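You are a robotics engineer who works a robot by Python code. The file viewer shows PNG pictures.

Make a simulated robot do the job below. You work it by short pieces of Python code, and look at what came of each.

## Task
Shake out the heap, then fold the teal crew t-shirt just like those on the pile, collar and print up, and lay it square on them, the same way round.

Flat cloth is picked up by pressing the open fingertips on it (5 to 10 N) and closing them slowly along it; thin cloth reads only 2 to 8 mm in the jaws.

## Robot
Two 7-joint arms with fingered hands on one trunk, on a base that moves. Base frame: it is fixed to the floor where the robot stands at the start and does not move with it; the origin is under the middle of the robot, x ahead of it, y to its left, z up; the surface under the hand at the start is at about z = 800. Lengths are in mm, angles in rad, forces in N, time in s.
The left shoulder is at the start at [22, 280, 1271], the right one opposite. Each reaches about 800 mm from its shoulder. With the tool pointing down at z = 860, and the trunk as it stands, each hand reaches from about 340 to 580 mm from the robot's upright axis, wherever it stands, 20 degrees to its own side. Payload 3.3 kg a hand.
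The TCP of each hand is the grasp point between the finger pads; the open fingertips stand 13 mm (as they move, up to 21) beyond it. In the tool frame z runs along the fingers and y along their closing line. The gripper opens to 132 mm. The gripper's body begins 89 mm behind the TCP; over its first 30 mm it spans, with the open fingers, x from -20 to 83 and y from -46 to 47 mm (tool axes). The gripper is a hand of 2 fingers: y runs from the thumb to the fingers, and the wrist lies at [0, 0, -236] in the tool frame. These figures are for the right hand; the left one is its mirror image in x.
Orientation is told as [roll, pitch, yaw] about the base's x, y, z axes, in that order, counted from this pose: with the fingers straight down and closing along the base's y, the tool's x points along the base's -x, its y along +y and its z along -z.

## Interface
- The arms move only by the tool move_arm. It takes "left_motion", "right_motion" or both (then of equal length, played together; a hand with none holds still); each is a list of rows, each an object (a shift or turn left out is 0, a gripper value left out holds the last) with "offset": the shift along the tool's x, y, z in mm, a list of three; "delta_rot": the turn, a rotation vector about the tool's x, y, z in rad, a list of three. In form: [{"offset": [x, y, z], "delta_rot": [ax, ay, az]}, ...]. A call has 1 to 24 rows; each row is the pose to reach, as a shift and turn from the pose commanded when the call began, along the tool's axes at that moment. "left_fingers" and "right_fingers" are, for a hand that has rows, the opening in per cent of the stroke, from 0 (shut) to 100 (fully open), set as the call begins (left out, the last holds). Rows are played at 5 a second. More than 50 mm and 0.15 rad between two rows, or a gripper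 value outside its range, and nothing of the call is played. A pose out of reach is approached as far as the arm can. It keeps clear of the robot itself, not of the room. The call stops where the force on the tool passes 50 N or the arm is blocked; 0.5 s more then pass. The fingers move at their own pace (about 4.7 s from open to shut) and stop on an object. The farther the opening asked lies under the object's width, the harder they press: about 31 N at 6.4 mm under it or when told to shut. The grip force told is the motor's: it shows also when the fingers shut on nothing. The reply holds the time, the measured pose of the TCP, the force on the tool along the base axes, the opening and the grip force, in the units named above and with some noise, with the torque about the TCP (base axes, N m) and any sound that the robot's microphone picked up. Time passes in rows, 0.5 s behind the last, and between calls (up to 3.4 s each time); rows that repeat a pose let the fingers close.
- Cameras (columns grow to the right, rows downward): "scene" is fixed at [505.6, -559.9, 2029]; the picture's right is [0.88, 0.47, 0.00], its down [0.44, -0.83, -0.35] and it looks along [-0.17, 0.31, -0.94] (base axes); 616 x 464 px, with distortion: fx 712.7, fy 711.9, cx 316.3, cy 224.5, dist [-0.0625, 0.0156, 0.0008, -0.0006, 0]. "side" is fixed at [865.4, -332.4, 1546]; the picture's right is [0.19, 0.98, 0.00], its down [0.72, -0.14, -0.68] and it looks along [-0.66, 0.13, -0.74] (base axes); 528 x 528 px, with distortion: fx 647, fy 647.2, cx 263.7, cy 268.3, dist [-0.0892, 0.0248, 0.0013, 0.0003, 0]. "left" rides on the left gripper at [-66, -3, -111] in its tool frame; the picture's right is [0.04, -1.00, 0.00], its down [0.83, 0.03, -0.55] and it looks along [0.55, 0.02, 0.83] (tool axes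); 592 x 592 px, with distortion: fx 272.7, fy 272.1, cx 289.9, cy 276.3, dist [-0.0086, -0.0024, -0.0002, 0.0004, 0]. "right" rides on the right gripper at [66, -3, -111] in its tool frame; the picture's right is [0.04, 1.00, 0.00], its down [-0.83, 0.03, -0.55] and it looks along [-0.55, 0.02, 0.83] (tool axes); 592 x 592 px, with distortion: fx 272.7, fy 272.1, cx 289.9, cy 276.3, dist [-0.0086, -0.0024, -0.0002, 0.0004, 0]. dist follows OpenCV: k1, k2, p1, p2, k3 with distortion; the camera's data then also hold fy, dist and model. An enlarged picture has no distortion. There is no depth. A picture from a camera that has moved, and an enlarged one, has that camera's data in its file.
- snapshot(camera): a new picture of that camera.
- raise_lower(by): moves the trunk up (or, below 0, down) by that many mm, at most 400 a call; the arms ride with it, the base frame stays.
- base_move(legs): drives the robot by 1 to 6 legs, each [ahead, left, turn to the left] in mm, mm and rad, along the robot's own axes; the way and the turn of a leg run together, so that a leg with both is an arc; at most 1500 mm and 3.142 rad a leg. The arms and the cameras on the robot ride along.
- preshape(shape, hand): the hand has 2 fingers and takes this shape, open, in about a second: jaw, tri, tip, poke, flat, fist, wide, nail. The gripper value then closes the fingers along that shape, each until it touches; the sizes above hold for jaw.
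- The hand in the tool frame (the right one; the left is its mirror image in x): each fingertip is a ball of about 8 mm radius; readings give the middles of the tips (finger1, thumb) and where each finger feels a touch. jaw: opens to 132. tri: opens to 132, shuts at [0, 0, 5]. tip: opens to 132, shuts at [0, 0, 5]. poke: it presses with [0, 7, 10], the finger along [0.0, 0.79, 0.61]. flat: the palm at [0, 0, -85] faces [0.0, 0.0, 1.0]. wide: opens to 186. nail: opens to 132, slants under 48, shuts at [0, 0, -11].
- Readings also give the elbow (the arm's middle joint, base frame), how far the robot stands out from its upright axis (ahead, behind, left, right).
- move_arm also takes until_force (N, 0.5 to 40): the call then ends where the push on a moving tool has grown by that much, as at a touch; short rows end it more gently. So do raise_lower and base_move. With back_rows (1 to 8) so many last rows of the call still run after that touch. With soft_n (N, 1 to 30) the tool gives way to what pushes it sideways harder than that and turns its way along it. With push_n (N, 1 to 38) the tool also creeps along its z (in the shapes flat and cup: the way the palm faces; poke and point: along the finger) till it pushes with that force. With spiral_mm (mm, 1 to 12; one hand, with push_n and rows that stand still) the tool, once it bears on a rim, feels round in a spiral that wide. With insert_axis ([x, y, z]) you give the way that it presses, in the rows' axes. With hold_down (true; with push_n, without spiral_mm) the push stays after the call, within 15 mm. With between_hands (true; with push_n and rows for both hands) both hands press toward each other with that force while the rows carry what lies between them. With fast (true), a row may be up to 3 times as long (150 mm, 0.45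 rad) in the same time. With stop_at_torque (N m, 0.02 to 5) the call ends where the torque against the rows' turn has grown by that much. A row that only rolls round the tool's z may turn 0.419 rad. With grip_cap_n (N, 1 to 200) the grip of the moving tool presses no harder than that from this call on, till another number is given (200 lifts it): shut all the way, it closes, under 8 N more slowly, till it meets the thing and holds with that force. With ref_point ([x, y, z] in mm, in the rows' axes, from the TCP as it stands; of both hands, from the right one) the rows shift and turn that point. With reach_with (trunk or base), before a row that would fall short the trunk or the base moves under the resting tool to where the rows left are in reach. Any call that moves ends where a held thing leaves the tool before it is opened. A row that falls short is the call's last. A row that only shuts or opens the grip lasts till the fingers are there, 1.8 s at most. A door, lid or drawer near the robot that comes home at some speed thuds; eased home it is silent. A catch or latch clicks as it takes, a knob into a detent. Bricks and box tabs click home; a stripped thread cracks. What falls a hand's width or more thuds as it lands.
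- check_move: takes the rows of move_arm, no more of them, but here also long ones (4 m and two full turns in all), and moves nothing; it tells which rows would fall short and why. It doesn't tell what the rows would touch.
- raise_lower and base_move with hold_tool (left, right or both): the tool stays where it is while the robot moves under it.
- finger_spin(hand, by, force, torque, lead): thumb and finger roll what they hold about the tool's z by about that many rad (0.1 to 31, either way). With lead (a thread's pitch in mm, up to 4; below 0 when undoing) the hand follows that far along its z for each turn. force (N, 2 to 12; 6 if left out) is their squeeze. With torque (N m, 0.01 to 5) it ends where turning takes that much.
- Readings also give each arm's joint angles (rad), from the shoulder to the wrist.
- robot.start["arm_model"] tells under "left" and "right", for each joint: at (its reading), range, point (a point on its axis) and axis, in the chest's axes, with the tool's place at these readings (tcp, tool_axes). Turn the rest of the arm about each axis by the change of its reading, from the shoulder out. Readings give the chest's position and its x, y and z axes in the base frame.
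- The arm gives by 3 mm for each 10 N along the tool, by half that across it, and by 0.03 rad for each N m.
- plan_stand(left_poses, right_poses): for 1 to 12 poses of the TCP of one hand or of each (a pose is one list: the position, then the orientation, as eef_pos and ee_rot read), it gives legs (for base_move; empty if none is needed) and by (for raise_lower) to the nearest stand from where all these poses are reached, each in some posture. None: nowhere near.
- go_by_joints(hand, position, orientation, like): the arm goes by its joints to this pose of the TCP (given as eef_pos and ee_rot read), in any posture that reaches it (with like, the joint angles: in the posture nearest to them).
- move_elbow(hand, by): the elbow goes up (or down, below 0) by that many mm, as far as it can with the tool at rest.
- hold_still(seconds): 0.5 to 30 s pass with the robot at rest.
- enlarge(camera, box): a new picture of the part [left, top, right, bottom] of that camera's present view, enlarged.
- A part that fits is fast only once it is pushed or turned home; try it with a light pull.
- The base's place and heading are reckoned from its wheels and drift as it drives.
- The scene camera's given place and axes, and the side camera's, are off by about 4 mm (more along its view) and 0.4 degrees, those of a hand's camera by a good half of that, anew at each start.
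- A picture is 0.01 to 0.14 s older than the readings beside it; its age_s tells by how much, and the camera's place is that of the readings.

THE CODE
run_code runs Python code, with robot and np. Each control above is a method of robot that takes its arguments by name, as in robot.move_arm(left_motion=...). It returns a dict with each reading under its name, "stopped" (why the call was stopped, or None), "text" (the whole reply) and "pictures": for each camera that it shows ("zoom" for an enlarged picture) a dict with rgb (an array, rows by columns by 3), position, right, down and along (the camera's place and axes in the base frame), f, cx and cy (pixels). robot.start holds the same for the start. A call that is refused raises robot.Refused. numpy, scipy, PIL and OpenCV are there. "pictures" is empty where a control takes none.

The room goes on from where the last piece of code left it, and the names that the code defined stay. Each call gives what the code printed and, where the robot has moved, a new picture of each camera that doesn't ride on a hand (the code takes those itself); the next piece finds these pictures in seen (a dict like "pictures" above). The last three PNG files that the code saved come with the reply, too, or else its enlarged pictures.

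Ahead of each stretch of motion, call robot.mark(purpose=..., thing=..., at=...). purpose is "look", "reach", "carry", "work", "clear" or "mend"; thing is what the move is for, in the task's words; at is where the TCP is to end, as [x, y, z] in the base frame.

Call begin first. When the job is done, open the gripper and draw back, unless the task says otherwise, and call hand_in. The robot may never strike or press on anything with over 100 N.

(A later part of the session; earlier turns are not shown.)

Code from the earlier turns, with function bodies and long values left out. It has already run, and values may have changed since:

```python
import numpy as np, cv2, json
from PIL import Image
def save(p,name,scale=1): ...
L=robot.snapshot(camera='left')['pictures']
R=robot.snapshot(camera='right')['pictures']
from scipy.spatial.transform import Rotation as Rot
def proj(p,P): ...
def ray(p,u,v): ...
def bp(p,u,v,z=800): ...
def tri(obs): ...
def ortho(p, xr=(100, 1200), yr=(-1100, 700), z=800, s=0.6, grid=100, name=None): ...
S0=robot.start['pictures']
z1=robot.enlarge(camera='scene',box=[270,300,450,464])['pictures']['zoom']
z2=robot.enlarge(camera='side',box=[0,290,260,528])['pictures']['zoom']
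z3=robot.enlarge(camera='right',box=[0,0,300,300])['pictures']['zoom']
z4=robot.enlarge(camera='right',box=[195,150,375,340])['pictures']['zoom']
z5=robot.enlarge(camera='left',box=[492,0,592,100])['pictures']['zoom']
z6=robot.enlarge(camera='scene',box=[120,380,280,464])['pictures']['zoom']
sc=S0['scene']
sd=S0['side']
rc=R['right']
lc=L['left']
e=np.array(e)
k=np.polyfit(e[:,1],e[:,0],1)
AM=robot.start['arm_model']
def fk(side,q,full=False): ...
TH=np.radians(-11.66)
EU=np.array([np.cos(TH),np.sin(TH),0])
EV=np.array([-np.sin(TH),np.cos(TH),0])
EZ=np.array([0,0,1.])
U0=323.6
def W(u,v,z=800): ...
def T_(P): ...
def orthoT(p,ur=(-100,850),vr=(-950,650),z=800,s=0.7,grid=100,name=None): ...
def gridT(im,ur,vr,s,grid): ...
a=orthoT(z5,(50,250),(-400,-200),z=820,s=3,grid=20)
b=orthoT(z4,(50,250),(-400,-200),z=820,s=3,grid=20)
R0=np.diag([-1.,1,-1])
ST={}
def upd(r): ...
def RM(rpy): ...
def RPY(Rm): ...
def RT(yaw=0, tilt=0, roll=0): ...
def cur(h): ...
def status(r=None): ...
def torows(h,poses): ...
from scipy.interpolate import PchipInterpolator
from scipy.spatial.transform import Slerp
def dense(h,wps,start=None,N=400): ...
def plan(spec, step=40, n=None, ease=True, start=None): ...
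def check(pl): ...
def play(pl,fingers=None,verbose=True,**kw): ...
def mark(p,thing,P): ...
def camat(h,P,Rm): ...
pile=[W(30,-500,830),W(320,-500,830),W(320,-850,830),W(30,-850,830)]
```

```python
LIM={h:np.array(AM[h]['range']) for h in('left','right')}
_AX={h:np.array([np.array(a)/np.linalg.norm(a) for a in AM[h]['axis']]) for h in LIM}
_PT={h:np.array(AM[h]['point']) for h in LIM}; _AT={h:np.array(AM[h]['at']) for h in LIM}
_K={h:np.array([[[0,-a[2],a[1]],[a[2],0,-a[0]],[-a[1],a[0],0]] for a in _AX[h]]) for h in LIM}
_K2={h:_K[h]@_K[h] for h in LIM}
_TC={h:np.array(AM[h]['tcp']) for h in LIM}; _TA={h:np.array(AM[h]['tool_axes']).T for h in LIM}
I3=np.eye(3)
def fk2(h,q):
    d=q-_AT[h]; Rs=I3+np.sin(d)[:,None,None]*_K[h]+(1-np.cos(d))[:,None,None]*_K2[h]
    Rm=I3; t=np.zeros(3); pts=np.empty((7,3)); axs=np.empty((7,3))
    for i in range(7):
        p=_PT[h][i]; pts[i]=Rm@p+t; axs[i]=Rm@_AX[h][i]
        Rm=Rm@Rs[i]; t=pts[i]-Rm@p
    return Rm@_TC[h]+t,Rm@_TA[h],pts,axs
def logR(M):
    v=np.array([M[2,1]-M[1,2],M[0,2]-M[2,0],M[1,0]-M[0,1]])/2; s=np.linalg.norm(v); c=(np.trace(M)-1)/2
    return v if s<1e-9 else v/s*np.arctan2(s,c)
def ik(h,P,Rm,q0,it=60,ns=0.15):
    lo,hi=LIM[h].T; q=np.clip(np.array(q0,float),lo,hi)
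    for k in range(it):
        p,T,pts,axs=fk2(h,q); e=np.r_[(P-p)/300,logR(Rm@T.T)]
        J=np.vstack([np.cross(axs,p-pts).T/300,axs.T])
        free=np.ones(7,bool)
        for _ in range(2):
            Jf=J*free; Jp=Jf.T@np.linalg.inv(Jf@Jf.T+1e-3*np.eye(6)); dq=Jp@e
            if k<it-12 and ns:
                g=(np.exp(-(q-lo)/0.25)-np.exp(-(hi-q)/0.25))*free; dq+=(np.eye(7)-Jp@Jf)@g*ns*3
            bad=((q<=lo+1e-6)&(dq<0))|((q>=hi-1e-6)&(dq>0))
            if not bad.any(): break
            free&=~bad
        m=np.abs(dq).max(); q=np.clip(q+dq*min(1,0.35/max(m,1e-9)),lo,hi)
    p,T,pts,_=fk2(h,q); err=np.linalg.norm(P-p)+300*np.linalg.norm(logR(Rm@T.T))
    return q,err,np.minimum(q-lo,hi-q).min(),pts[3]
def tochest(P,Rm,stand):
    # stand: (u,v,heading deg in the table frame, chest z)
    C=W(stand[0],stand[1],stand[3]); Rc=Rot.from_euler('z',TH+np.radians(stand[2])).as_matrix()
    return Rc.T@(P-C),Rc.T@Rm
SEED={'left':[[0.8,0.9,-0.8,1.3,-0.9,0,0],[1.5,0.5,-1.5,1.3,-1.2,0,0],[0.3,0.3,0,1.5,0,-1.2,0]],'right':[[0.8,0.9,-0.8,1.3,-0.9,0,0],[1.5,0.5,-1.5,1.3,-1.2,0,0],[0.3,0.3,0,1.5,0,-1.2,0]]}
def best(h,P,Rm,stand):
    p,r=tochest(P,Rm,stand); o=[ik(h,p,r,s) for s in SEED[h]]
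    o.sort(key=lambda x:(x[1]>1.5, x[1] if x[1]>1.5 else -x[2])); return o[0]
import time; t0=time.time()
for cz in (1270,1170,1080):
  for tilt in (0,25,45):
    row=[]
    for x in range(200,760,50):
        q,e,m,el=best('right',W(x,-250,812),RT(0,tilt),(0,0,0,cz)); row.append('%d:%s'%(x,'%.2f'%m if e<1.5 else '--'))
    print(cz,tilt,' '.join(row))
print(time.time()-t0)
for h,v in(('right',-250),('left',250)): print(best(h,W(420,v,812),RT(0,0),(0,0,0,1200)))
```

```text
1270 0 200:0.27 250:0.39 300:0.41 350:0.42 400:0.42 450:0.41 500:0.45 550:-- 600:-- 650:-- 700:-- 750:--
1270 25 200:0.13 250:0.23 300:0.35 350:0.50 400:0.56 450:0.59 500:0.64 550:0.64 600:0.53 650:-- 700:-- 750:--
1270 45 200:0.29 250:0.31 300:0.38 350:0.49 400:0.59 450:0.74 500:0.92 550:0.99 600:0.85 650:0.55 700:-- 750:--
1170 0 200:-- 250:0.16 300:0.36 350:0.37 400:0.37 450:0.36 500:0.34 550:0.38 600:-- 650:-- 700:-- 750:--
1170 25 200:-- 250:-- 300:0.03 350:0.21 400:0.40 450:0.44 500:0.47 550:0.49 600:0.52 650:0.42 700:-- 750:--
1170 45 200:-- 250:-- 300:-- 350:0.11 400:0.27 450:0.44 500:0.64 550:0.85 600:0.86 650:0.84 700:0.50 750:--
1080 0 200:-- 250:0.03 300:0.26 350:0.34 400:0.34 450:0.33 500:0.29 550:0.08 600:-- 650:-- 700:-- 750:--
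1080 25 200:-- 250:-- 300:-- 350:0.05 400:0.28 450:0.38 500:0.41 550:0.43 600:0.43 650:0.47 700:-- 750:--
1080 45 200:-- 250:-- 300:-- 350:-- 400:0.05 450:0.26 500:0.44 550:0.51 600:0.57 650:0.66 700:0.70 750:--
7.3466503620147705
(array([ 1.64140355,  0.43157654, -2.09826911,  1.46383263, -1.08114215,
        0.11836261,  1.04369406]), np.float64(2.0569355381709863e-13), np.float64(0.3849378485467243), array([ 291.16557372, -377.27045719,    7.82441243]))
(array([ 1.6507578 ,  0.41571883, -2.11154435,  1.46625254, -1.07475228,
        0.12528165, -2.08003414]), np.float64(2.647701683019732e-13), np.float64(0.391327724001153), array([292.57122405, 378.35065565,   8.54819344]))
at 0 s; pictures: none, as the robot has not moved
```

```python
def stand_now():
    c=T_(ST['chest position']); return (c[0],c[1],np.degrees(ST['robot x, y, heading'][2]-TH),c[2])
print(stand_now())
q0=np.array(ST['right_joint angles'])
for pos,yaw in [((110,-310,1060),-75),((110,-300,1020),-75),((110,-290,1000),-70)]:
    q,e,m,el=best('right',W(*pos),RT(yaw),stand_now()); print(q.round(2),e,m,el.round(0))
    print(proj(camat('right',W(*pos),RT(yaw)),pile).round(0).tolist())
    for s in np.linspace(0,1,7):
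        p,T,pts,_=fk2('right',q0+(q-q0)*s); print('  ',(p+ST['chest position']).round(0),T[:,2].round(2),(pts[3]+ST['chest position']).round(0))
print(best('right',W(126,-260,812),RT(-39),stand_now()))
```

```text
(np.float64(-317.1781353620149), np.float64(-1.4316614723447223), np.float64(11.488112661460752), np.float64(1269.8))
[ 2.31  0.88 -2.3   1.86 -1.32  0.4   2.38] 1.898521372368262e-13 0.14310511196633757 [ 178. -487.  126.]
[[201.0, 275.0], [376.0, 318.0], [306.0, 424.0], [181.0, 403.0]]
   [ 341. -408. 1091.] [ 0.02 -0.   -1.  ] [ 146. -488. 1436.]
   [ 302. -490. 1092.] [ 0.12  0.09 -0.99] [  58. -536. 1409.]
   [ 282. -481. 1046.] [ 0.17  0.3  -0.94] [  21. -565. 1339.]
   [ 296. -412. 1007.] [ 0.13  0.49 -0.86] [  47. -572. 1275.]
   [ 318. -341.  998.] [ 0.01  0.53 -0.85] [ 112. -558. 1260.]
   [ 337. -326. 1010.] [-0.06  0.36 -0.93] [ 172. -529. 1306.]
   [ 363. -390. 1060.] [ 0. -0. -1.] [ 184. -490. 1395.]
[ 2.17  0.88 -2.25  1.88 -1.28  0.29  2.42] 2.607267901022917e-13 0.18996444496290854 [ 193. -489.  101.]
[[192.0, 296.0], [379.0, 340.0], [306.0, 444.0], [174.0, 423.0]]
   [ 341. -408. 1091.] [ 0.02 -0.   -1.  ] [ 146. -488. 1436.]
   [ 304. -491. 1088.] [ 0.11  0.08 -0.99] [  61. -536. 1408.]
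   [ 281. -486. 1038.] [ 0.16  0.27 -0.95] [  24. -565. 1340.]
   [ 293. -420.  992.] [ 0.13  0.45 -0.88] [  46. -572. 1275.]
   [ 314. -347.  975.] [ 0.02  0.5  -0.86] [ 109. -559. 1252.]
   [ 335. -324.  981.] [-0.05  0.34 -0.94] [ 173. -530. 1289.]
   [ 365. -380. 1020.] [ 0. -0. -1.] [ 199. -491. 1371.]
[ 2.09  0.87 -2.22  1.88 -1.25  0.24  2.37] 2.2883366365285197e-13 0.2200779400739239 [ 203. -485.   90.]
[[173.0, 304.0], [363.0, 359.0], [281.0, 456.0], [145.0, 430.0]]
   [ 341. -408. 1091.] [ 0.02 -0.   -1.  ] [ 146. -488. 1436.]
   [ 305. -491. 1085.] [ 0.11  0.08 -0.99] [  63. -536. 1407.]
   [ 282. -487. 1033.] [ 0.16  0.26 -0.95] [  26. -565. 1339.]
   [ 293. -420.  984.] [ 0.13  0.44 -0.89] [  48. -572. 1273.]
   [ 314. -345.  964.] [ 0.02  0.49 -0.87] [ 111. -558. 1248.]
   [ 334. -318.  966.] [-0.05  0.34 -0.94] [ 177. -528. 1280.]
   [ 367. -371. 1000.] [ 0. -0. -1.] [ 209. -488. 1360.]
(array([ 1.4024856 ,  0.71084972, -1.98538078,  1.46744187, -1.03753064,
       -0.07159411,  1.64443203]), np.float64(1.9500744886011567e-13), np.float64(0.42854935886436807), array([ 248.58553025, -448.16304917,  -48.37348232]))
at 0 s; pictures: none, as the robot has not moved
```

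```python
P=W(112,-305,1045); Rm=RT(-75)
q,e,m,el=best('right',P,Rm,stand_now())
mark('reach','collar of the teal t-shirt in the heap',W(126,-260,812))
r=upd(robot.go_by_joints(hand='right',position=P.tolist(),orientation=RPY(Rm).tolist(),like=q.tolist())); status()
p1=robot.snapshot(camera='right')['pictures']['right']; save(p1,'r.png',1.5)
p1z=robot.enlarge(camera='right',box=[150,230,420,460])['pictures']['zoom']; save(p1z,'a.png',1.5)
orthoT(p1z,(-30,400),(-950,-380),z=830,s=1.8,grid=50,name='b.png');
```

```text
left uvz [ -43.2   44.5 1146.6] rpyT [ 0.2  0.2 11.7] F [-0.1, 0.3, -0.2] gap 131.8 gf 0.1 q [2.363, -0.178, -1.707, 1.607, -1.227, 0.754, -1.274]
right uvz [ 111.7 -304.4 1045.2] rpyT [  0.2   0.3 -74.9] F [0.0, 0.3, 0.1] gap 131.8 gf 0.1 q [2.258, 0.902, -2.224, 1.892, -1.349, 0.347, 2.407]
t 5.2 stopped None base [2.6, 3.5, -0.003] chest [6.2, -2.6, 1269.5]
at 5 s; pictures: scene, side, r.png, a.png, b.png
```

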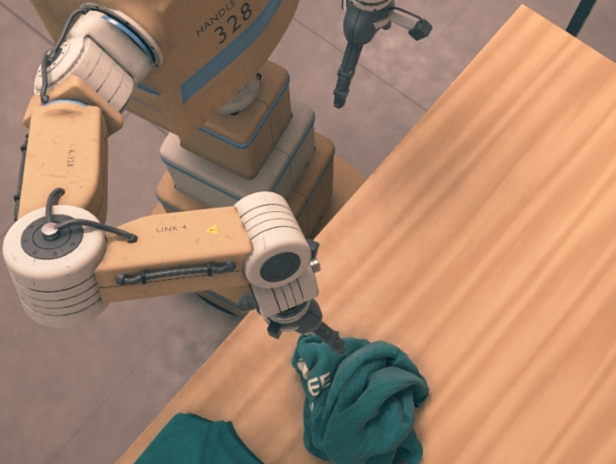

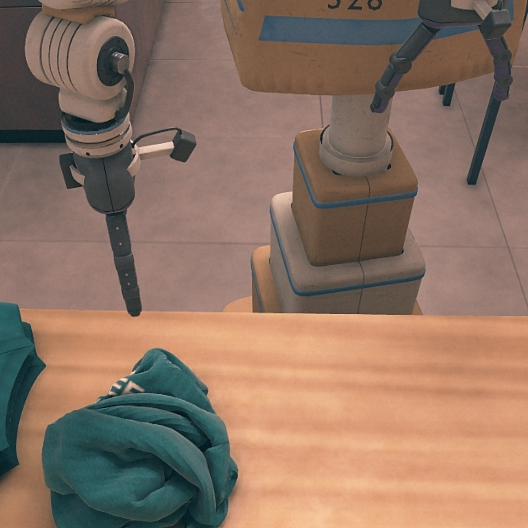

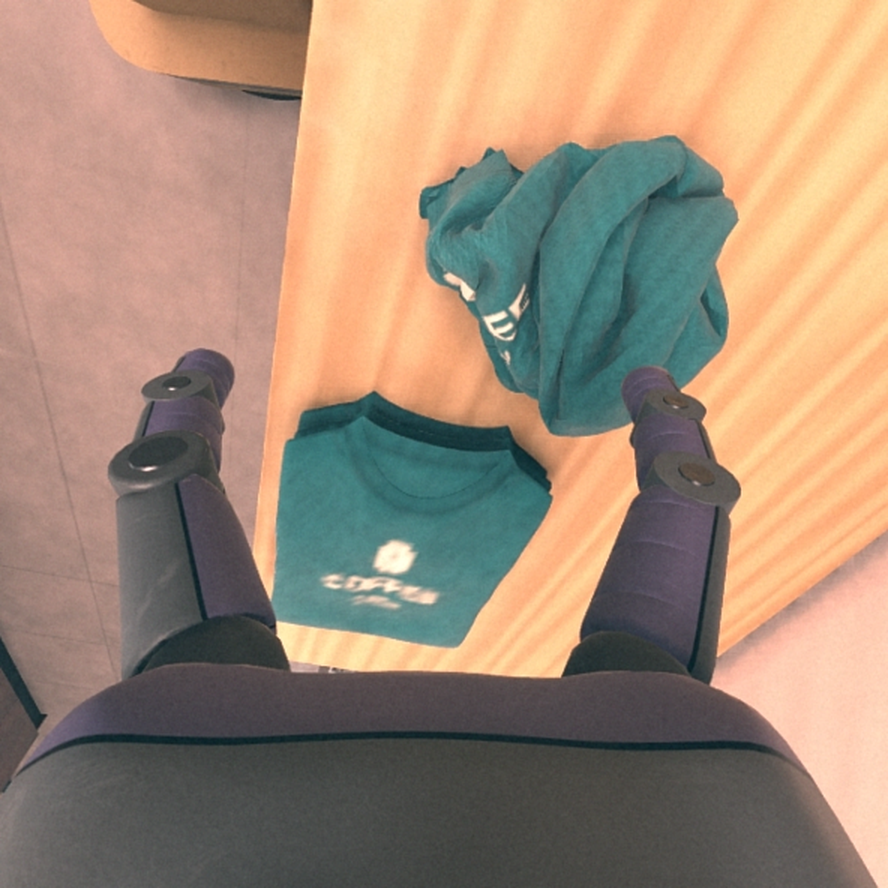

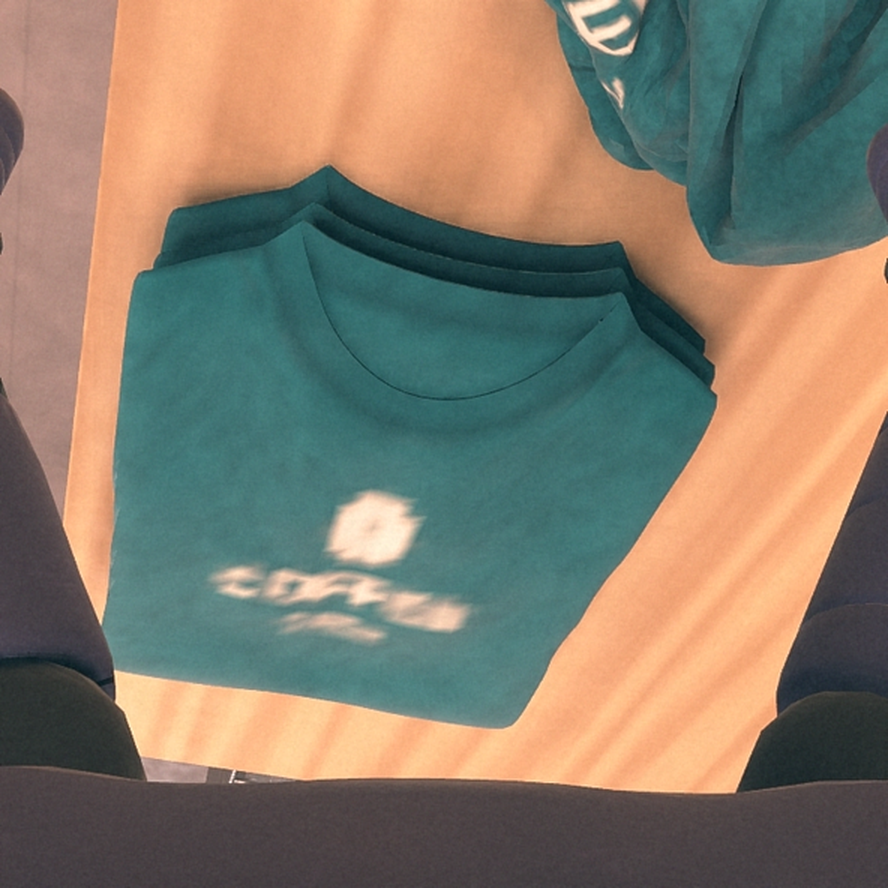

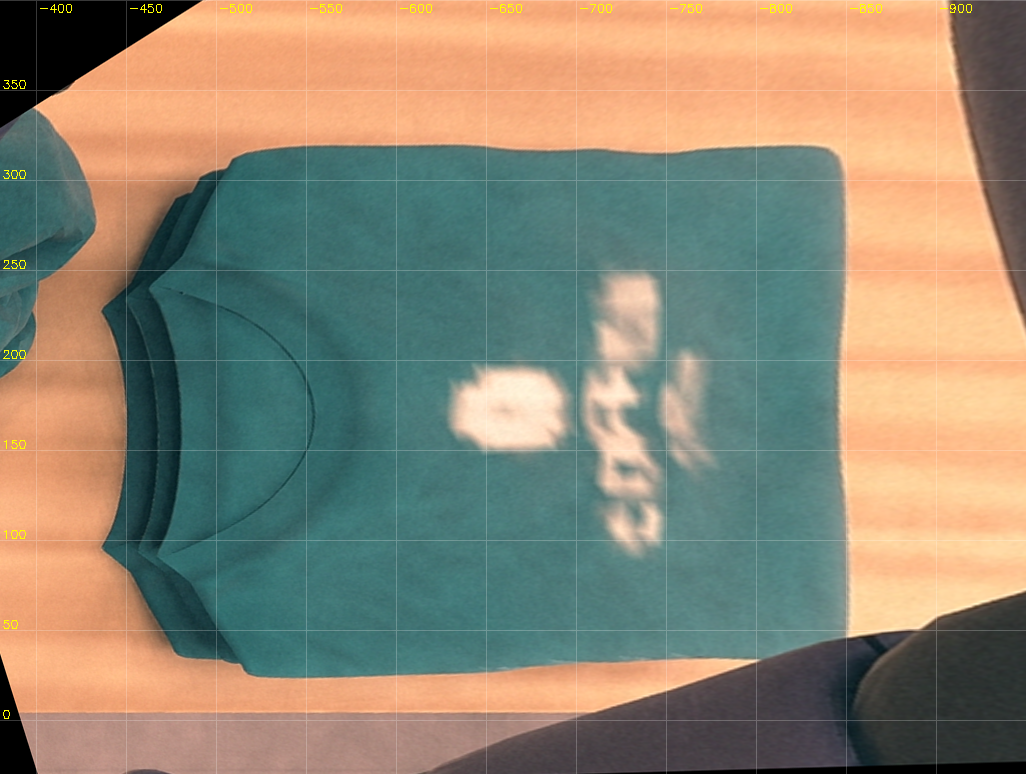

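```python
def triT(obs):
    X,res=tri(obs); return T_(X).round(1),np.round(res,1)
print('near neck',triT([(p1z,303/1.5,222/1.5),(z3,362,266),(z6,400,278),(z2,77,134)]))
print('near neck hand only',triT([(p1z,303/1.5,222/1.5),(z3,362,266)]))
print('far neck',triT([(p1z,622/1.5,293/1.5),(z3,362,478)]))
print('near sh',triT([(p1z,135/1.5,275/1.5),(z3,278,117),(z6,228,249),(z2,44,49)]))
print('bottom near neck',triT([(p1z,330/1.5,166/1.5),(z3,392,273),(z6,430,281),(z2,101,174)]))
print('bottom far neck',triT([(p1z,620/1.5,241/1.5),(z3,382,466)]))
print('logo',triT([(p1z,372/1.5,526/1.5),(z3,62,325)]))
z7=robot.enlarge(camera='right',box=[265,75,505,300])['pictures']['zoom']; save(z7,'a.png',1.5)
z8=robot.enlarge(camera='right',box=[170,250,300,350])['pictures']['zoom']; save(z8,'c.png',1.5)
orthoT(z7,(50,250),(-400,-200),z=815,s=4,grid=20,name='b.png');
```

```text
near neck (array([  94.5, -463. ,  841.1]), array([3.5, 2.5, 8.3, 4.3]))
near neck hand only (array([  92.2, -464.4,  836. ]), array([0.7, 0.7]))
far neck (array([ 240.8, -462.6,  831.1]), array([0.4, 0.4]))
near sh (array([  33.6, -499.2,  857.1]), array([4.2, 2.2, 8.3, 3.4]))
bottom near neck (array([ 100.1, -455.8,  802.4]), array([3.5, 2. , 7.8, 3.8]))
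bottom far neck (array([ 244. , -456.9,  797. ]), array([1.6, 1.6]))
logo (array([ 169.7, -644.1,  843. ]), array([1.3, 1.3]))
at 5 s; pictures: a.png, c.png, b.png
```

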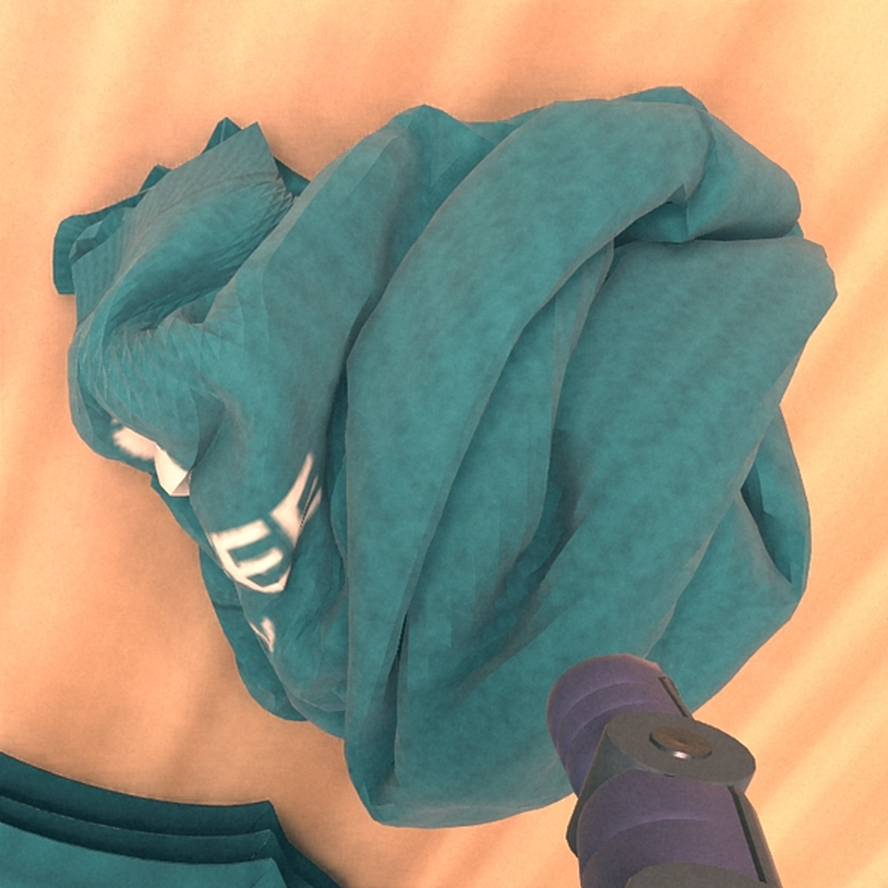

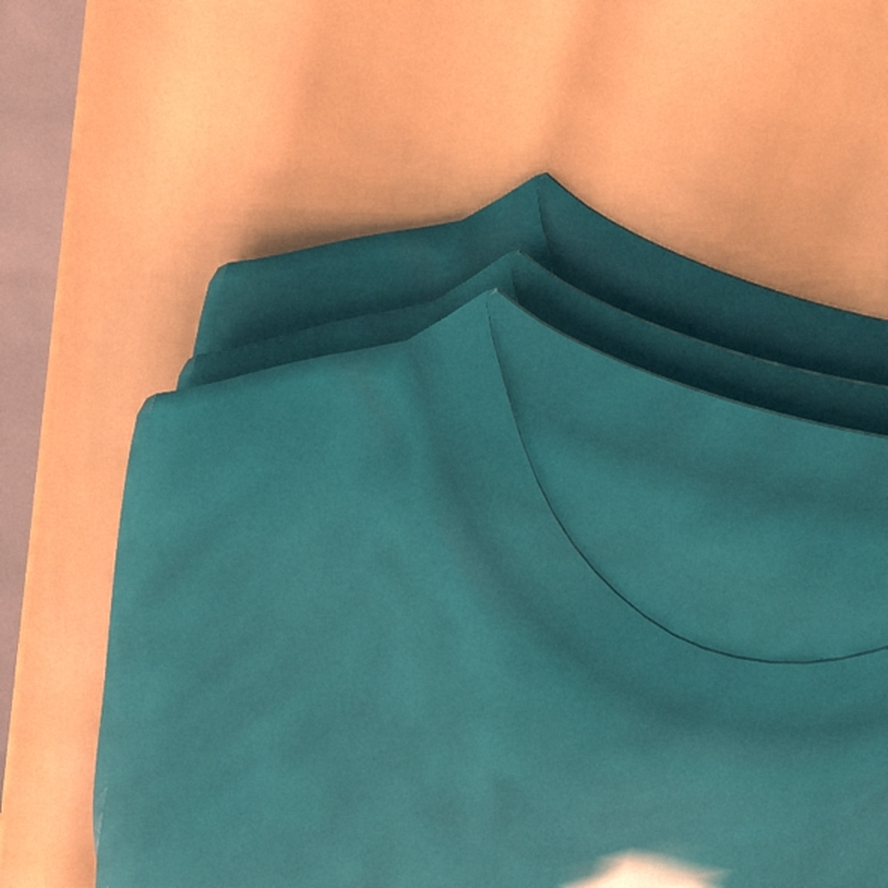

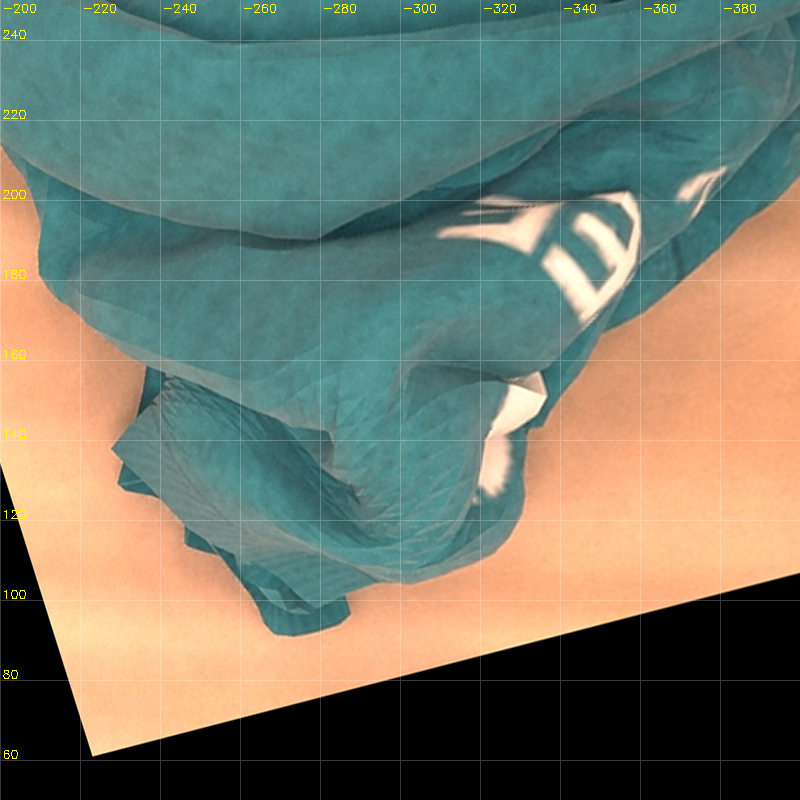

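```python
def tips(h):
    P,Rm=cur(h); return np.array([T_(P+Rm@np.array(t)) for t in ST[h+'_fingertips']]).round(1)
pl=plan({'right':[(W(121,-260,900),RT(-42)),(W(122,-259,835),RT(-41))]}); check(pl)
r=play(pl,fingers={'right':68}); print(ST['right_fingertips'],tips('right'))
p2=robot.snapshot(camera='right')['pictures']['right']; save(p2,'r.png',1.5)
```

```text
8 rows; every row is in reach
right fingertips at the last pose, as now bent (base frame): [[443.0, -301.0, 829.0], [325.0, -390.0, 830.0]]
left uvz [ -43.4   44.1 1146.8] rpyT [ 0.2  0.2 11.7] F [-0.3, 0.2, -0.2] gap 131.8 gf 0.0 q [2.37, -0.18, -1.703, 1.604, -1.23, 0.763, -1.276]
right uvz [ 121.6 -261.   834.4] rpyT [ -0.4  -0.1 -41.1] F [0.2, 0.4, -0.3] gap 88.3 gf 0.0 q [1.59, 0.719, -2.159, 1.614, -0.995, -0.021, 1.81]
t 7.3 stopped None base [2.6, 3.5, -0.003] chest [6.7, -2.7, 1266.8]
[[0.1, 53.2, 4.8], [0.0, -53.2, 2.9]] [[ 156.5 -220.9  829.2]
 [  86.7 -301.1  831.9]]
at 7 s; pictures: scene, side, r.png
```

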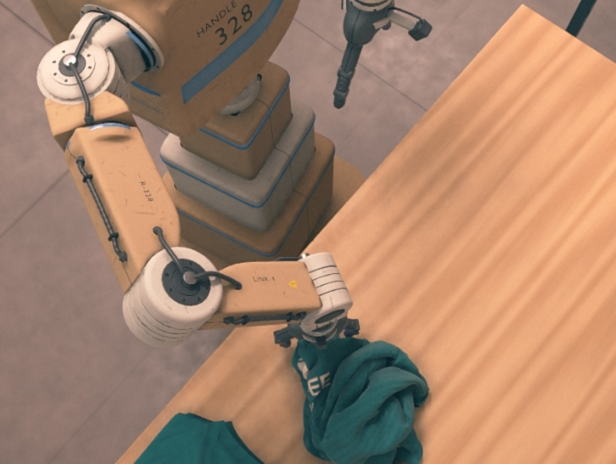

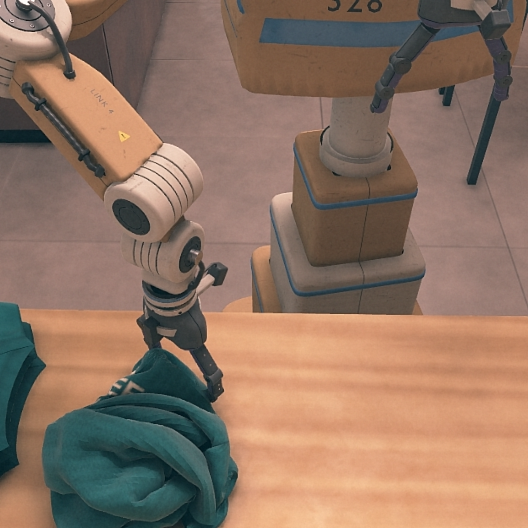

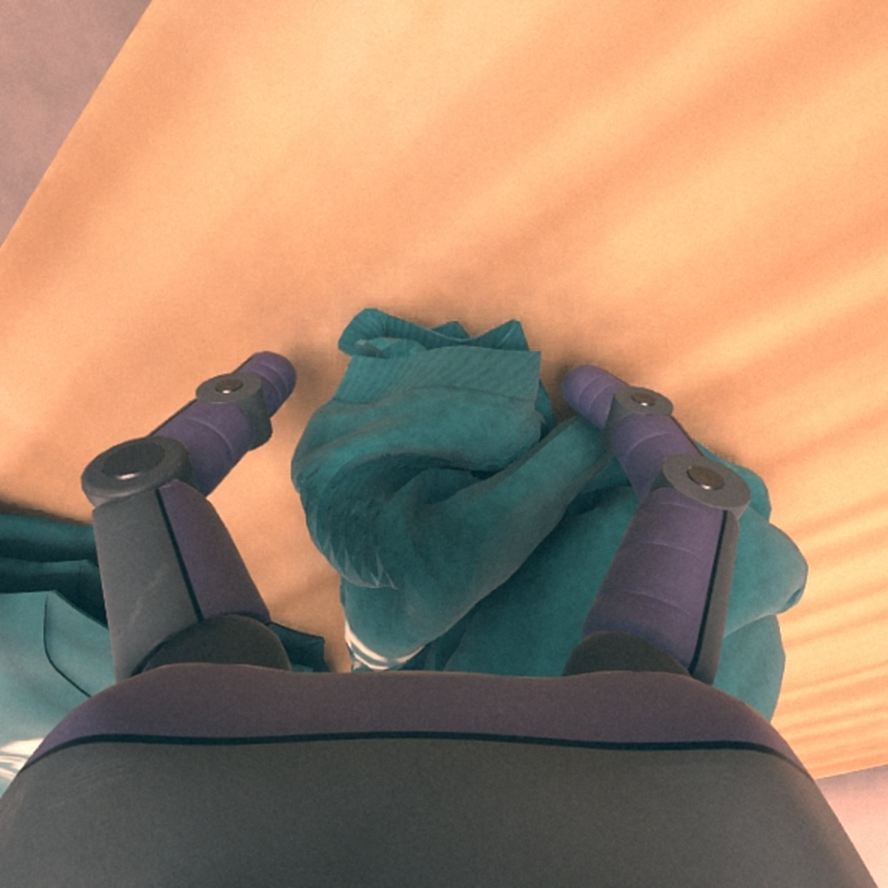

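```python
def down(hs,d,f=3,step=4):
    n=int(np.ceil(d/step)); pl={}
    for h in hs:
        P,Rm=cur(h); pl[h]=[(P-EZ*d*(i+1)/n,Rm) for i in range(n)]
    return play(pl,until_force=f)
r=down(['right'],32,3,4); print(r['text']); print(tips('right'))
```

```text
STOP stopped in row 7 (right hand): the force on the tool changed by as much as was asked; the commanded pose now lies on the row's line, as far along as the tool got
left uvz [ -43.1   44.5 1146.5] rpyT [ 0.2  0.2 11.7] F [-0.3, 0.1, -0.3] gap 131.8 gf 0.1 q [2.37, -0.18, -1.705, 1.602, -1.23, 0.761, -1.278]
right uvz [ 121.7 -260.7  813.5] rpyT [ -0.2  -0.1 -41.1] F [0.2, 0.1, 0.9] gap 88.3 gf 0.1 q [1.531, 0.7, -2.161, 1.562, -0.953, -0.038, 1.784]
t 9.2 stopped stopped in row 7 (right hand): the force on the tool changed by as much as was asked; the commanded pose now lies on the row's line, as far along as the tool got base [2.6, 3.5, -0.003] chest [6.7, -2.4, 1266.9]
time_s: 9.2
left_eef_pos: [283.7, -13.1, 1146.5]
left_ee_rot: [0.003, 0.003, 0.0]
left_force: [-0.3, 0.1, -0.3]
left_wrist_torque: [-0.03, -0.04, 0.0]
left_finger_gap: 131.8
left_gripper_force: 0.1
left_shape: jaw
left_fingertips: [[-0.1, 74.3, 5.1], [0.3, -74.8, 5.3]]
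left_joint angles: [2.37, -0.18, -1.705, 1.602, -1.23, 0.761, -1.278]
left_elbow: [224.0, 201.0, 1464.0]
right_eef_pos: [383.4, -345.3, 813.5]
right_ee_rot: [-0.003, -0.002, -0.921]
right_force: [0.2, 0.1, 0.9]
right_wrist_torque: [-0.03, -0.01, -0.02]
right_finger_gap: 88.3
right_gripper_force: 0.1
right_shape: jaw
right_fingertips: [[0.1, 53.2, 4.8], [0.0, -53.2, 2.9]]
right_touch: [[0.3, 56.4, 14.0], -]
right_joint angles: [1.531, 0.7, -2.161, 1.562, -0.953, -0.038, 1.784]
right_elbow: [259.0, -450.0, 1240.0]
right joints allow a turn about the tool's z of: [1.396, -4.887]
trunk travel left (down, up): [-549.0, 212.0]
robot x, y, heading: [2.6, 3.5, -0.003]
stands out: [450.0, 280.0, 340.0, 530.0]
chest position: [6.7, -2.4, 1266.9]
chest axes: [[0.9999, 0.0, -0.0142], [0.0, 1.0, 0.0018], [0.0142, -0.0018, 0.9999]]
stopped in row 7 (right hand): the force on the tool changed by as much as was asked; the commanded pose now lies on the row's line, as far along as the tool got
[[ 156.6 -220.6  808.5]
 [  86.7 -300.8  810.8]]
at 9 s; pictures: scene, side
```

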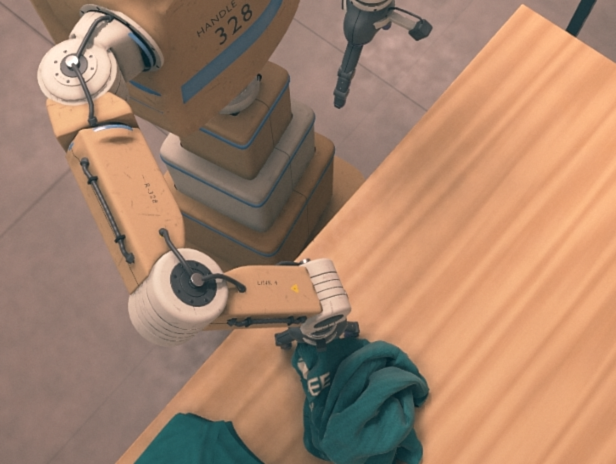

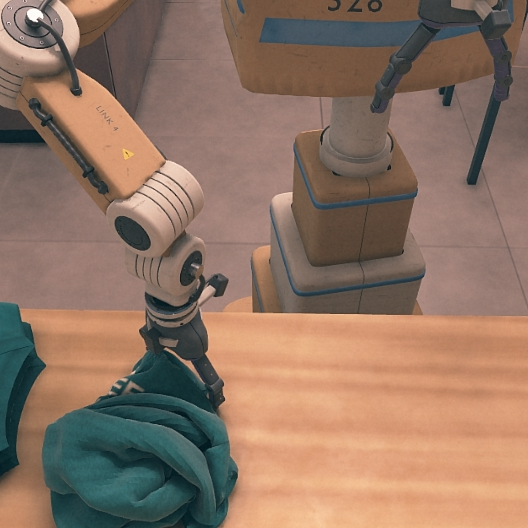

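```python
def still(n): return [{'offset':[0,0,0],'delta_rot':[0,0,0]} for _ in range(n)]
r=upd(robot.move_arm(right_motion=still(16),right_fingers=0,push_n=3)); status(); print(ST['right_fingertips'],ST.get('right_touch'))
p2=robot.snapshot(camera='right')['pictures']['right']; save(p2,'r.png',1.5)
```

```text
left uvz [ -43.2   44.5 1146.6] rpyT [ 0.2  0.2 11.7] F [-0.1, 0.2, -0.2] gap 131.8 gf 0.1 q [2.37, -0.18, -1.705, 1.602, -1.23, 0.763, -1.278]
right uvz [ 121.6 -260.3  811.9] rpyT [ -0.2  -0.1 -41.1] F [0.2, 0.2, 2.9] gap 12.2 gf 31.5 q [1.524, 0.698, -2.157, 1.557, -0.951, -0.04, 1.78]
t 17.4 stopped None base [2.6, 3.5, -0.003] chest [6.5, -2.2, 1266.9]
[[-0.2, 22.2, 3.3], [-0.3, 3.7, 1.7]] [[1.6, 21.1, 11.6], None]
at 17 s; pictures: scene, side, r.png
```

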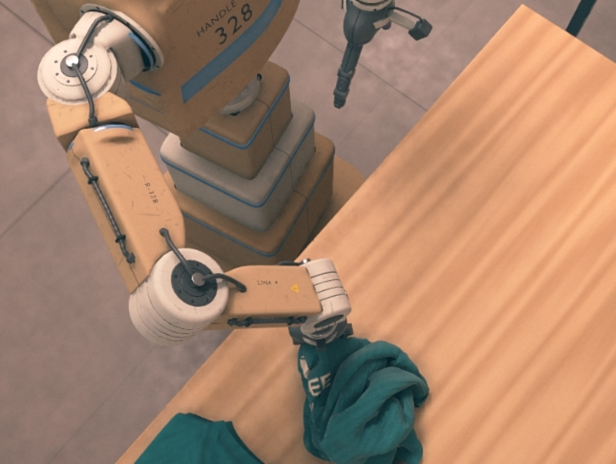

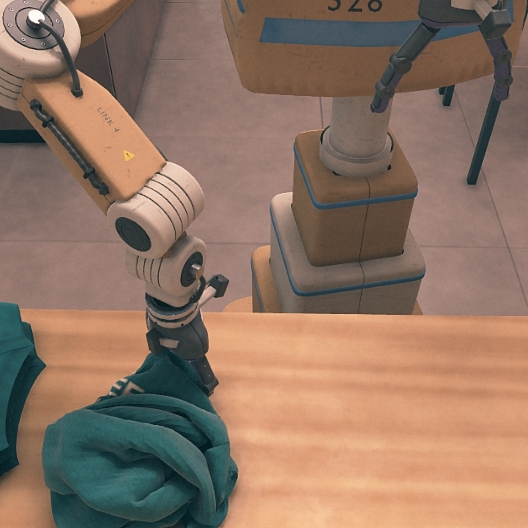

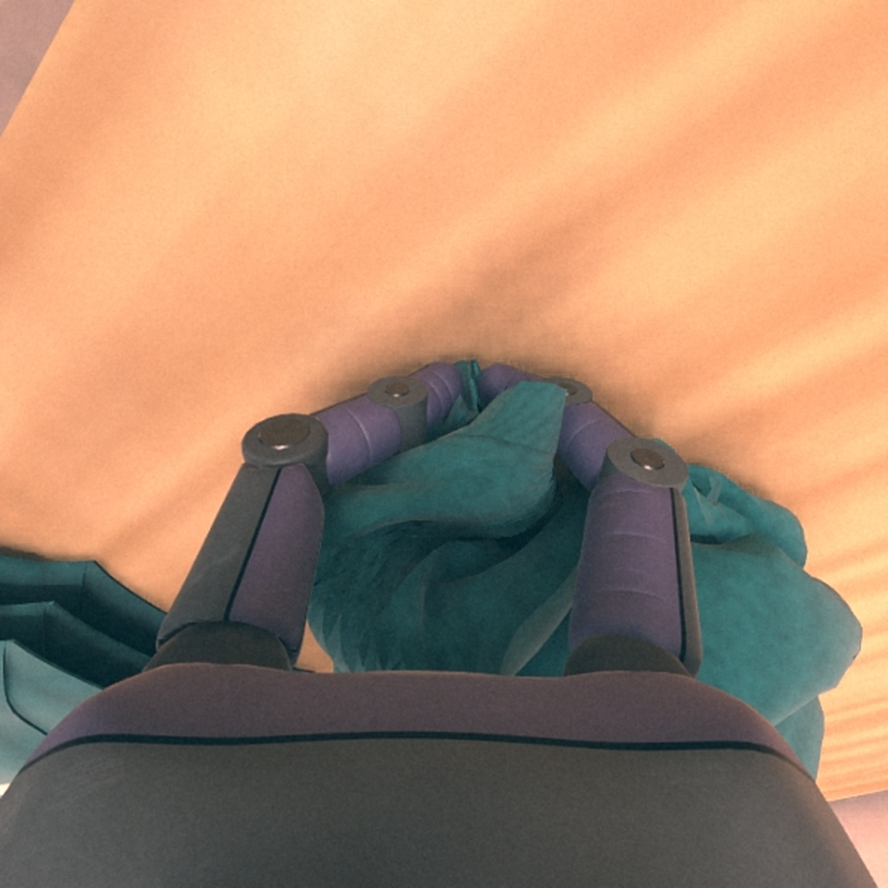

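```python
st=list(stand_now()); st[3]+=200
for z,tilt in((1300,20),(1450,40),(1590,50),(1590,70),(1680,60)):
    q,e,m,el=best('right',W(180,-150,z),RT(-10,tilt),st); print(z,tilt,q.round(2),round(e,1),round(m,2),el.round(0))
mark('work','lift the teal t-shirt out of the heap by its collar',W(180,-150,1590))
r=upd(robot.raise_lower(by=200)); status(); print(ST['right_fingertips'])
pl=plan({'right':[(W(150,-220,1250),RT(-28,15)),(W(180,-150,1590),RT(-10,55))]}); check(pl)
p2=robot.snapshot(camera='right')['pictures']['right']; save(p2,'r.png',1.5)
```

```text
1300 20 [ 2.29  0.37 -2.19  1.8  -1.16  0.23  1.71] 0.0 0.31 [ 237. -361.  174.]
1450 40 [ 2.67  0.29 -2.17  1.91 -1.24  0.24  1.8 ] 0.0 0.22 [ 159. -339.  249.]
1590 50 [ 2.88  0.2  -2.17  1.62 -1.35  0.38  1.53] 0.0 0.08 [ 105. -311.  278.]
1590 70 [ 2.91  0.19 -2.13  2.02 -1.38 -0.02  1.92] 0.0 0.06 [  98. -310.  281.]
1680 60 [ 2.96  0.12 -2.18  1.41 -1.4   0.35  1.35] 0.0 0.0 [  83. -288.  286.]
left uvz [ -42.1   44.1 1345.7] rpyT [ 0.2  0.2 11.7] F [-0.3, 0.2, -0.3] gap 131.8 gf 0.1 q [2.318, -0.183, -1.667, 1.578, -1.302, 0.731, -1.314]
right uvz [ 121.9 -260.5 1009.9] rpyT [ -0.4   0.  -41.2] F [0.1, -0.3, -0.7] gap 12.2 gf 31.1 q [1.107, 0.757, -1.426, 1.438, -1.347, -0.309, 1.545]
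t 20.4 stopped None base [2.6, 3.5, -0.003] chest [5.3, -2.9, 1467.0]
[[-0.2, 22.2, 3.3], [-0.3, 3.7, 1.7]]
16 rows; every row is in reach
right fingertips at the last pose, as now bent (base frame): [[472.0, -228.0, 1589.0], [464.0, -245.0, 1590.0]]
at 21 s; pictures: scene, side, r.png
```

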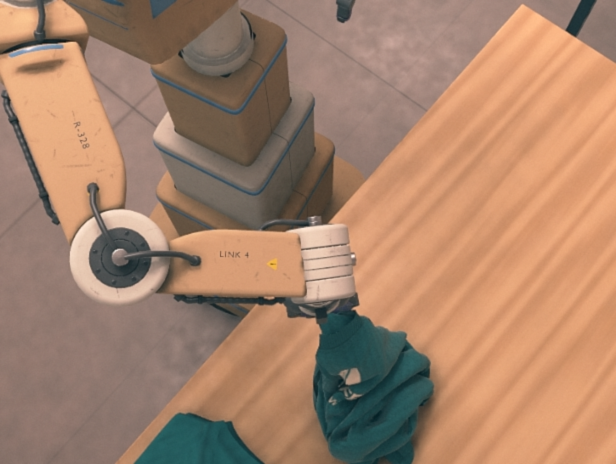

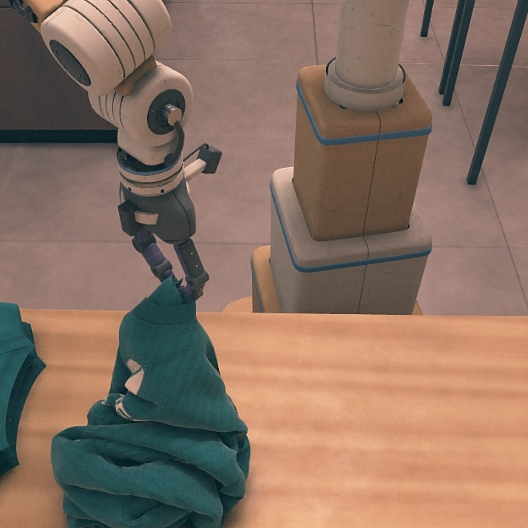

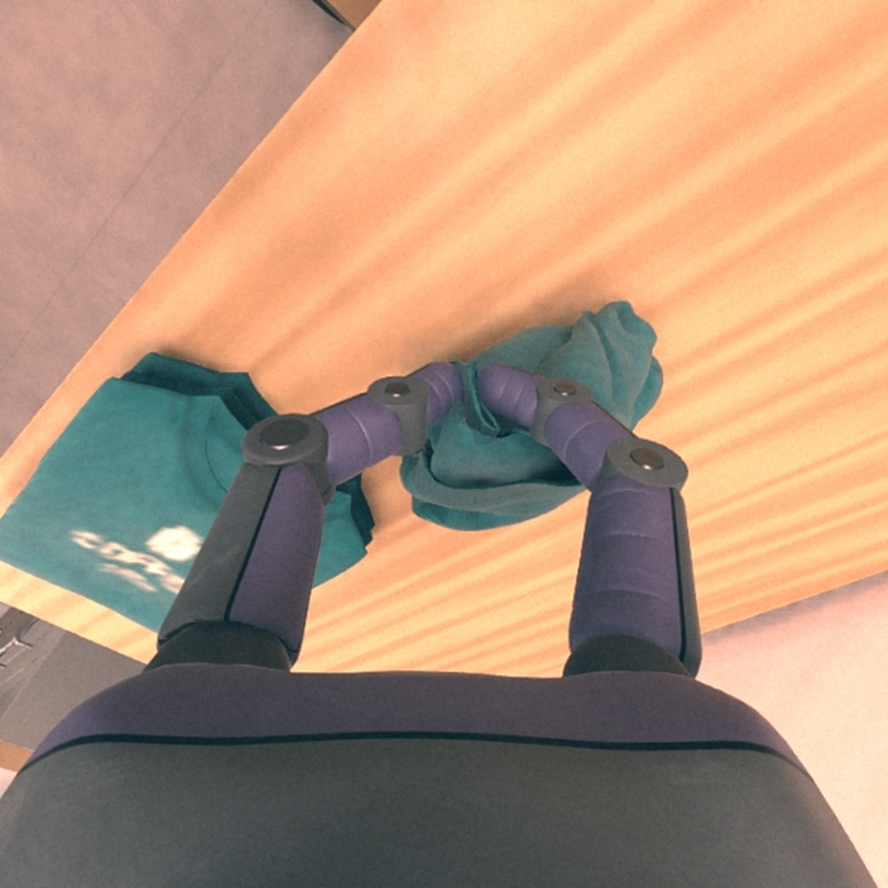

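```python
pl=plan({'right':[(W(150,-220,1250),RT(-28,15)),(W(180,-150,1600),RT(-10,55))]},step=35); check(pl)
r=play(pl)
def hand(h,name=None,sc=1.5):
    p=robot.snapshot(camera=h)['pictures'][h]
    if name: save(p,name,sc)
    return p
p2=hand('right','r.png'); p3=hand('left','l.png')
```

```text
19 rows; every row is in reach
right fingertips at the last pose, as now bent (base frame): [[472.0, -228.0, 1599.0], [464.0, -245.0, 1600.0]]
left uvz [ -43.    44.7 1346.6] rpyT [ 0.2  0.2 11.7] F [0.0, 0.3, 0.2] gap 131.8 gf 0.1 q [2.321, -0.187, -1.669, 1.569, -1.306, 0.735, -1.323]
right uvz [ 178.6 -150.1 1600.9] rpyT [ -0.  -54.8  -9.9] F [-0.1, 0.2, -1.1] gap 11.5 gf 30.6 q [2.915, 0.201, -2.143, 1.684, -1.365, 0.305, 1.578]
t 28.5 stopped None base [2.6, 3.5, -0.003] chest [3.9, -1.4, 1466.7]
at 30 s; pictures: scene, side, r.png, l.png
```

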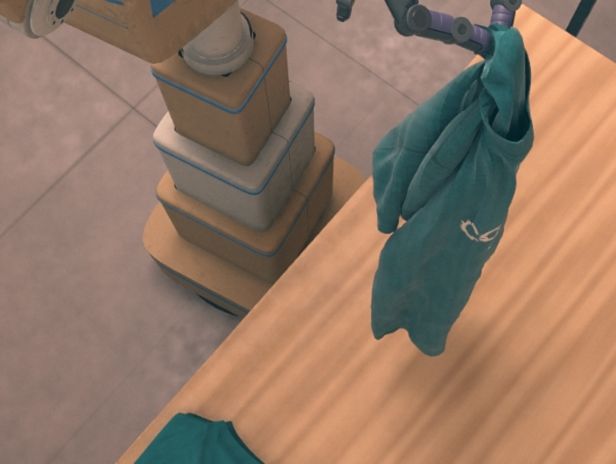

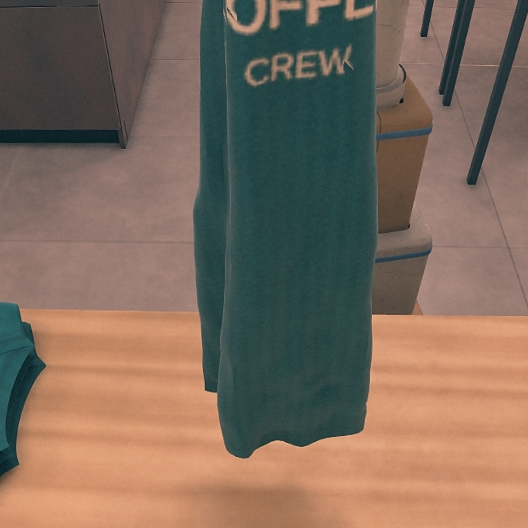

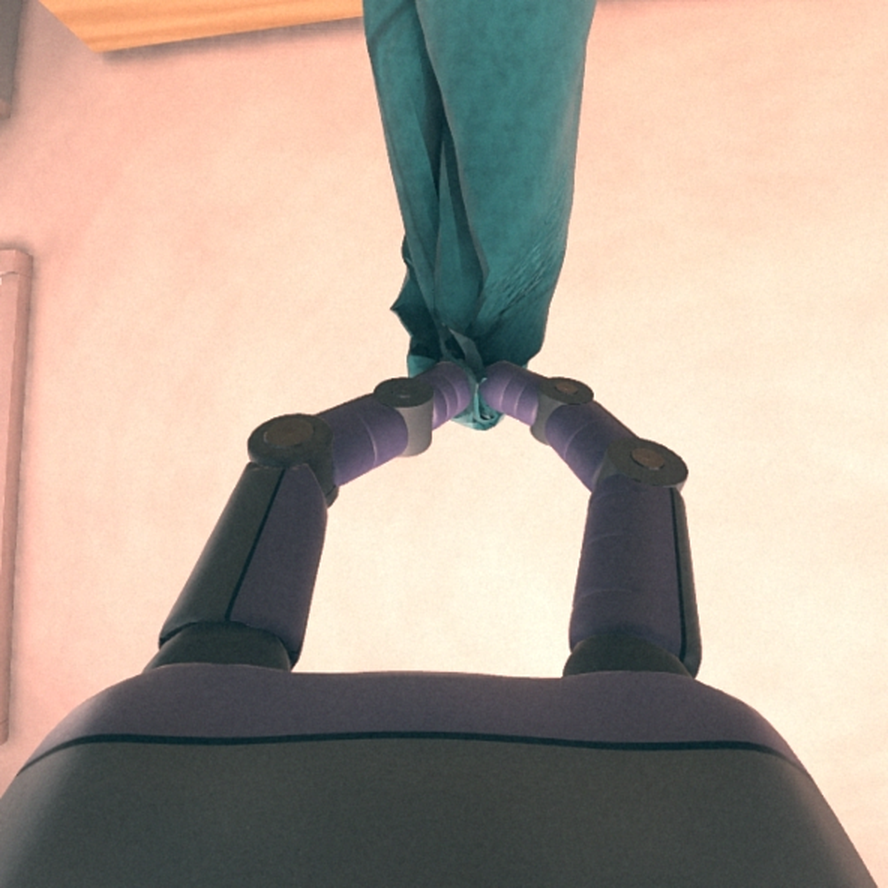

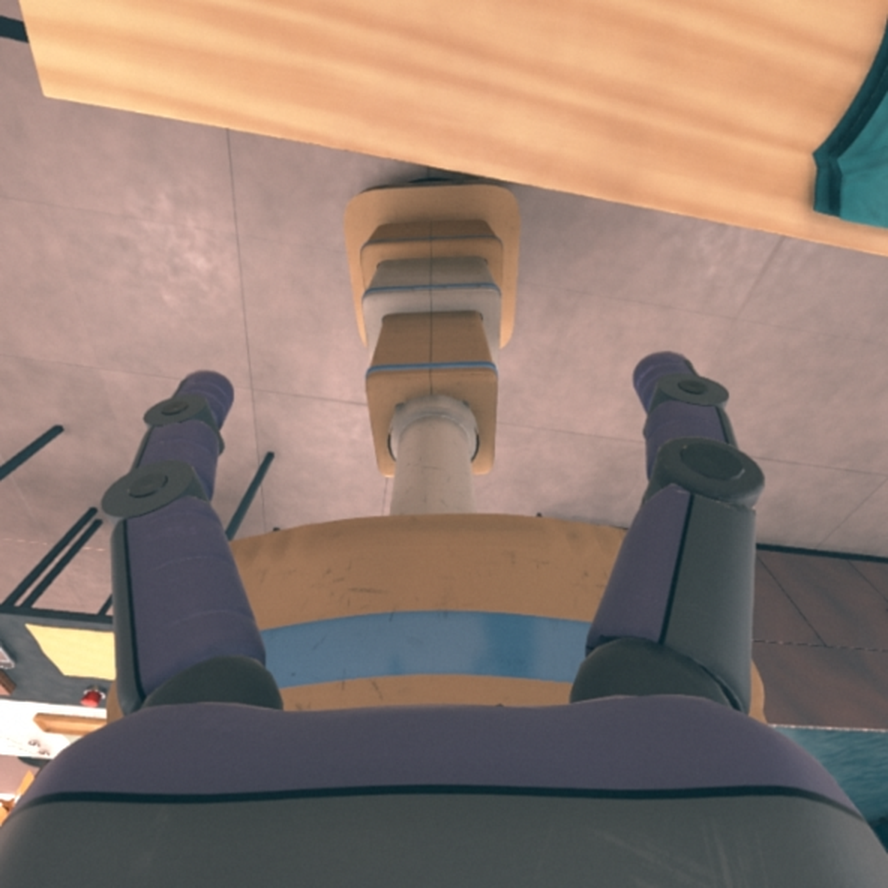

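```python
P,Rm=cur('right')
A=P+EU*70-EZ*70; B=P-EU*20+EZ*15
seq=[A,A,B,B,A,A,B,B,A,A,P,P]
pl={'right':[(p,Rm) for p in seq]}; check(pl)
mark('work','shake out the teal t-shirt',P)
r=play(pl,fast=True)
zz=robot.enlarge(camera='scene',box=[300,0,600,370])['pictures']['zoom']; save(zz,'a.png',1.6)
p2=hand('right','r.png')
```

```text
12 rows; every row is in reach
right fingertips at the last pose, as now bent (base frame): [[473.0, -227.0, 1599.0], [464.0, -243.0, 1600.0]]
left uvz [ -38.3   45.4 1345.3] rpyT [ 0.2  0.5 11.8] F [0.2, 0.3, -0.3] gap 131.8 gf 0.1 q [2.318, -0.188, -1.676, 1.56, -1.304, 0.737, -1.33]
right uvz [ 184.3 -149.1 1598.1] rpyT [ -0.1 -54.9  -9.9] F [-0.6, 0.5, -1.3] gap 11.2 gf 31.0 q [2.901, 0.201, -2.136, 1.684, -1.372, 0.29, 1.583]
t 36.1 stopped None base [2.7, 3.5, -0.003] chest [7.1, -1.8, 1466.9]
at 37 s; pictures: scene, side, a.png, r.png
```

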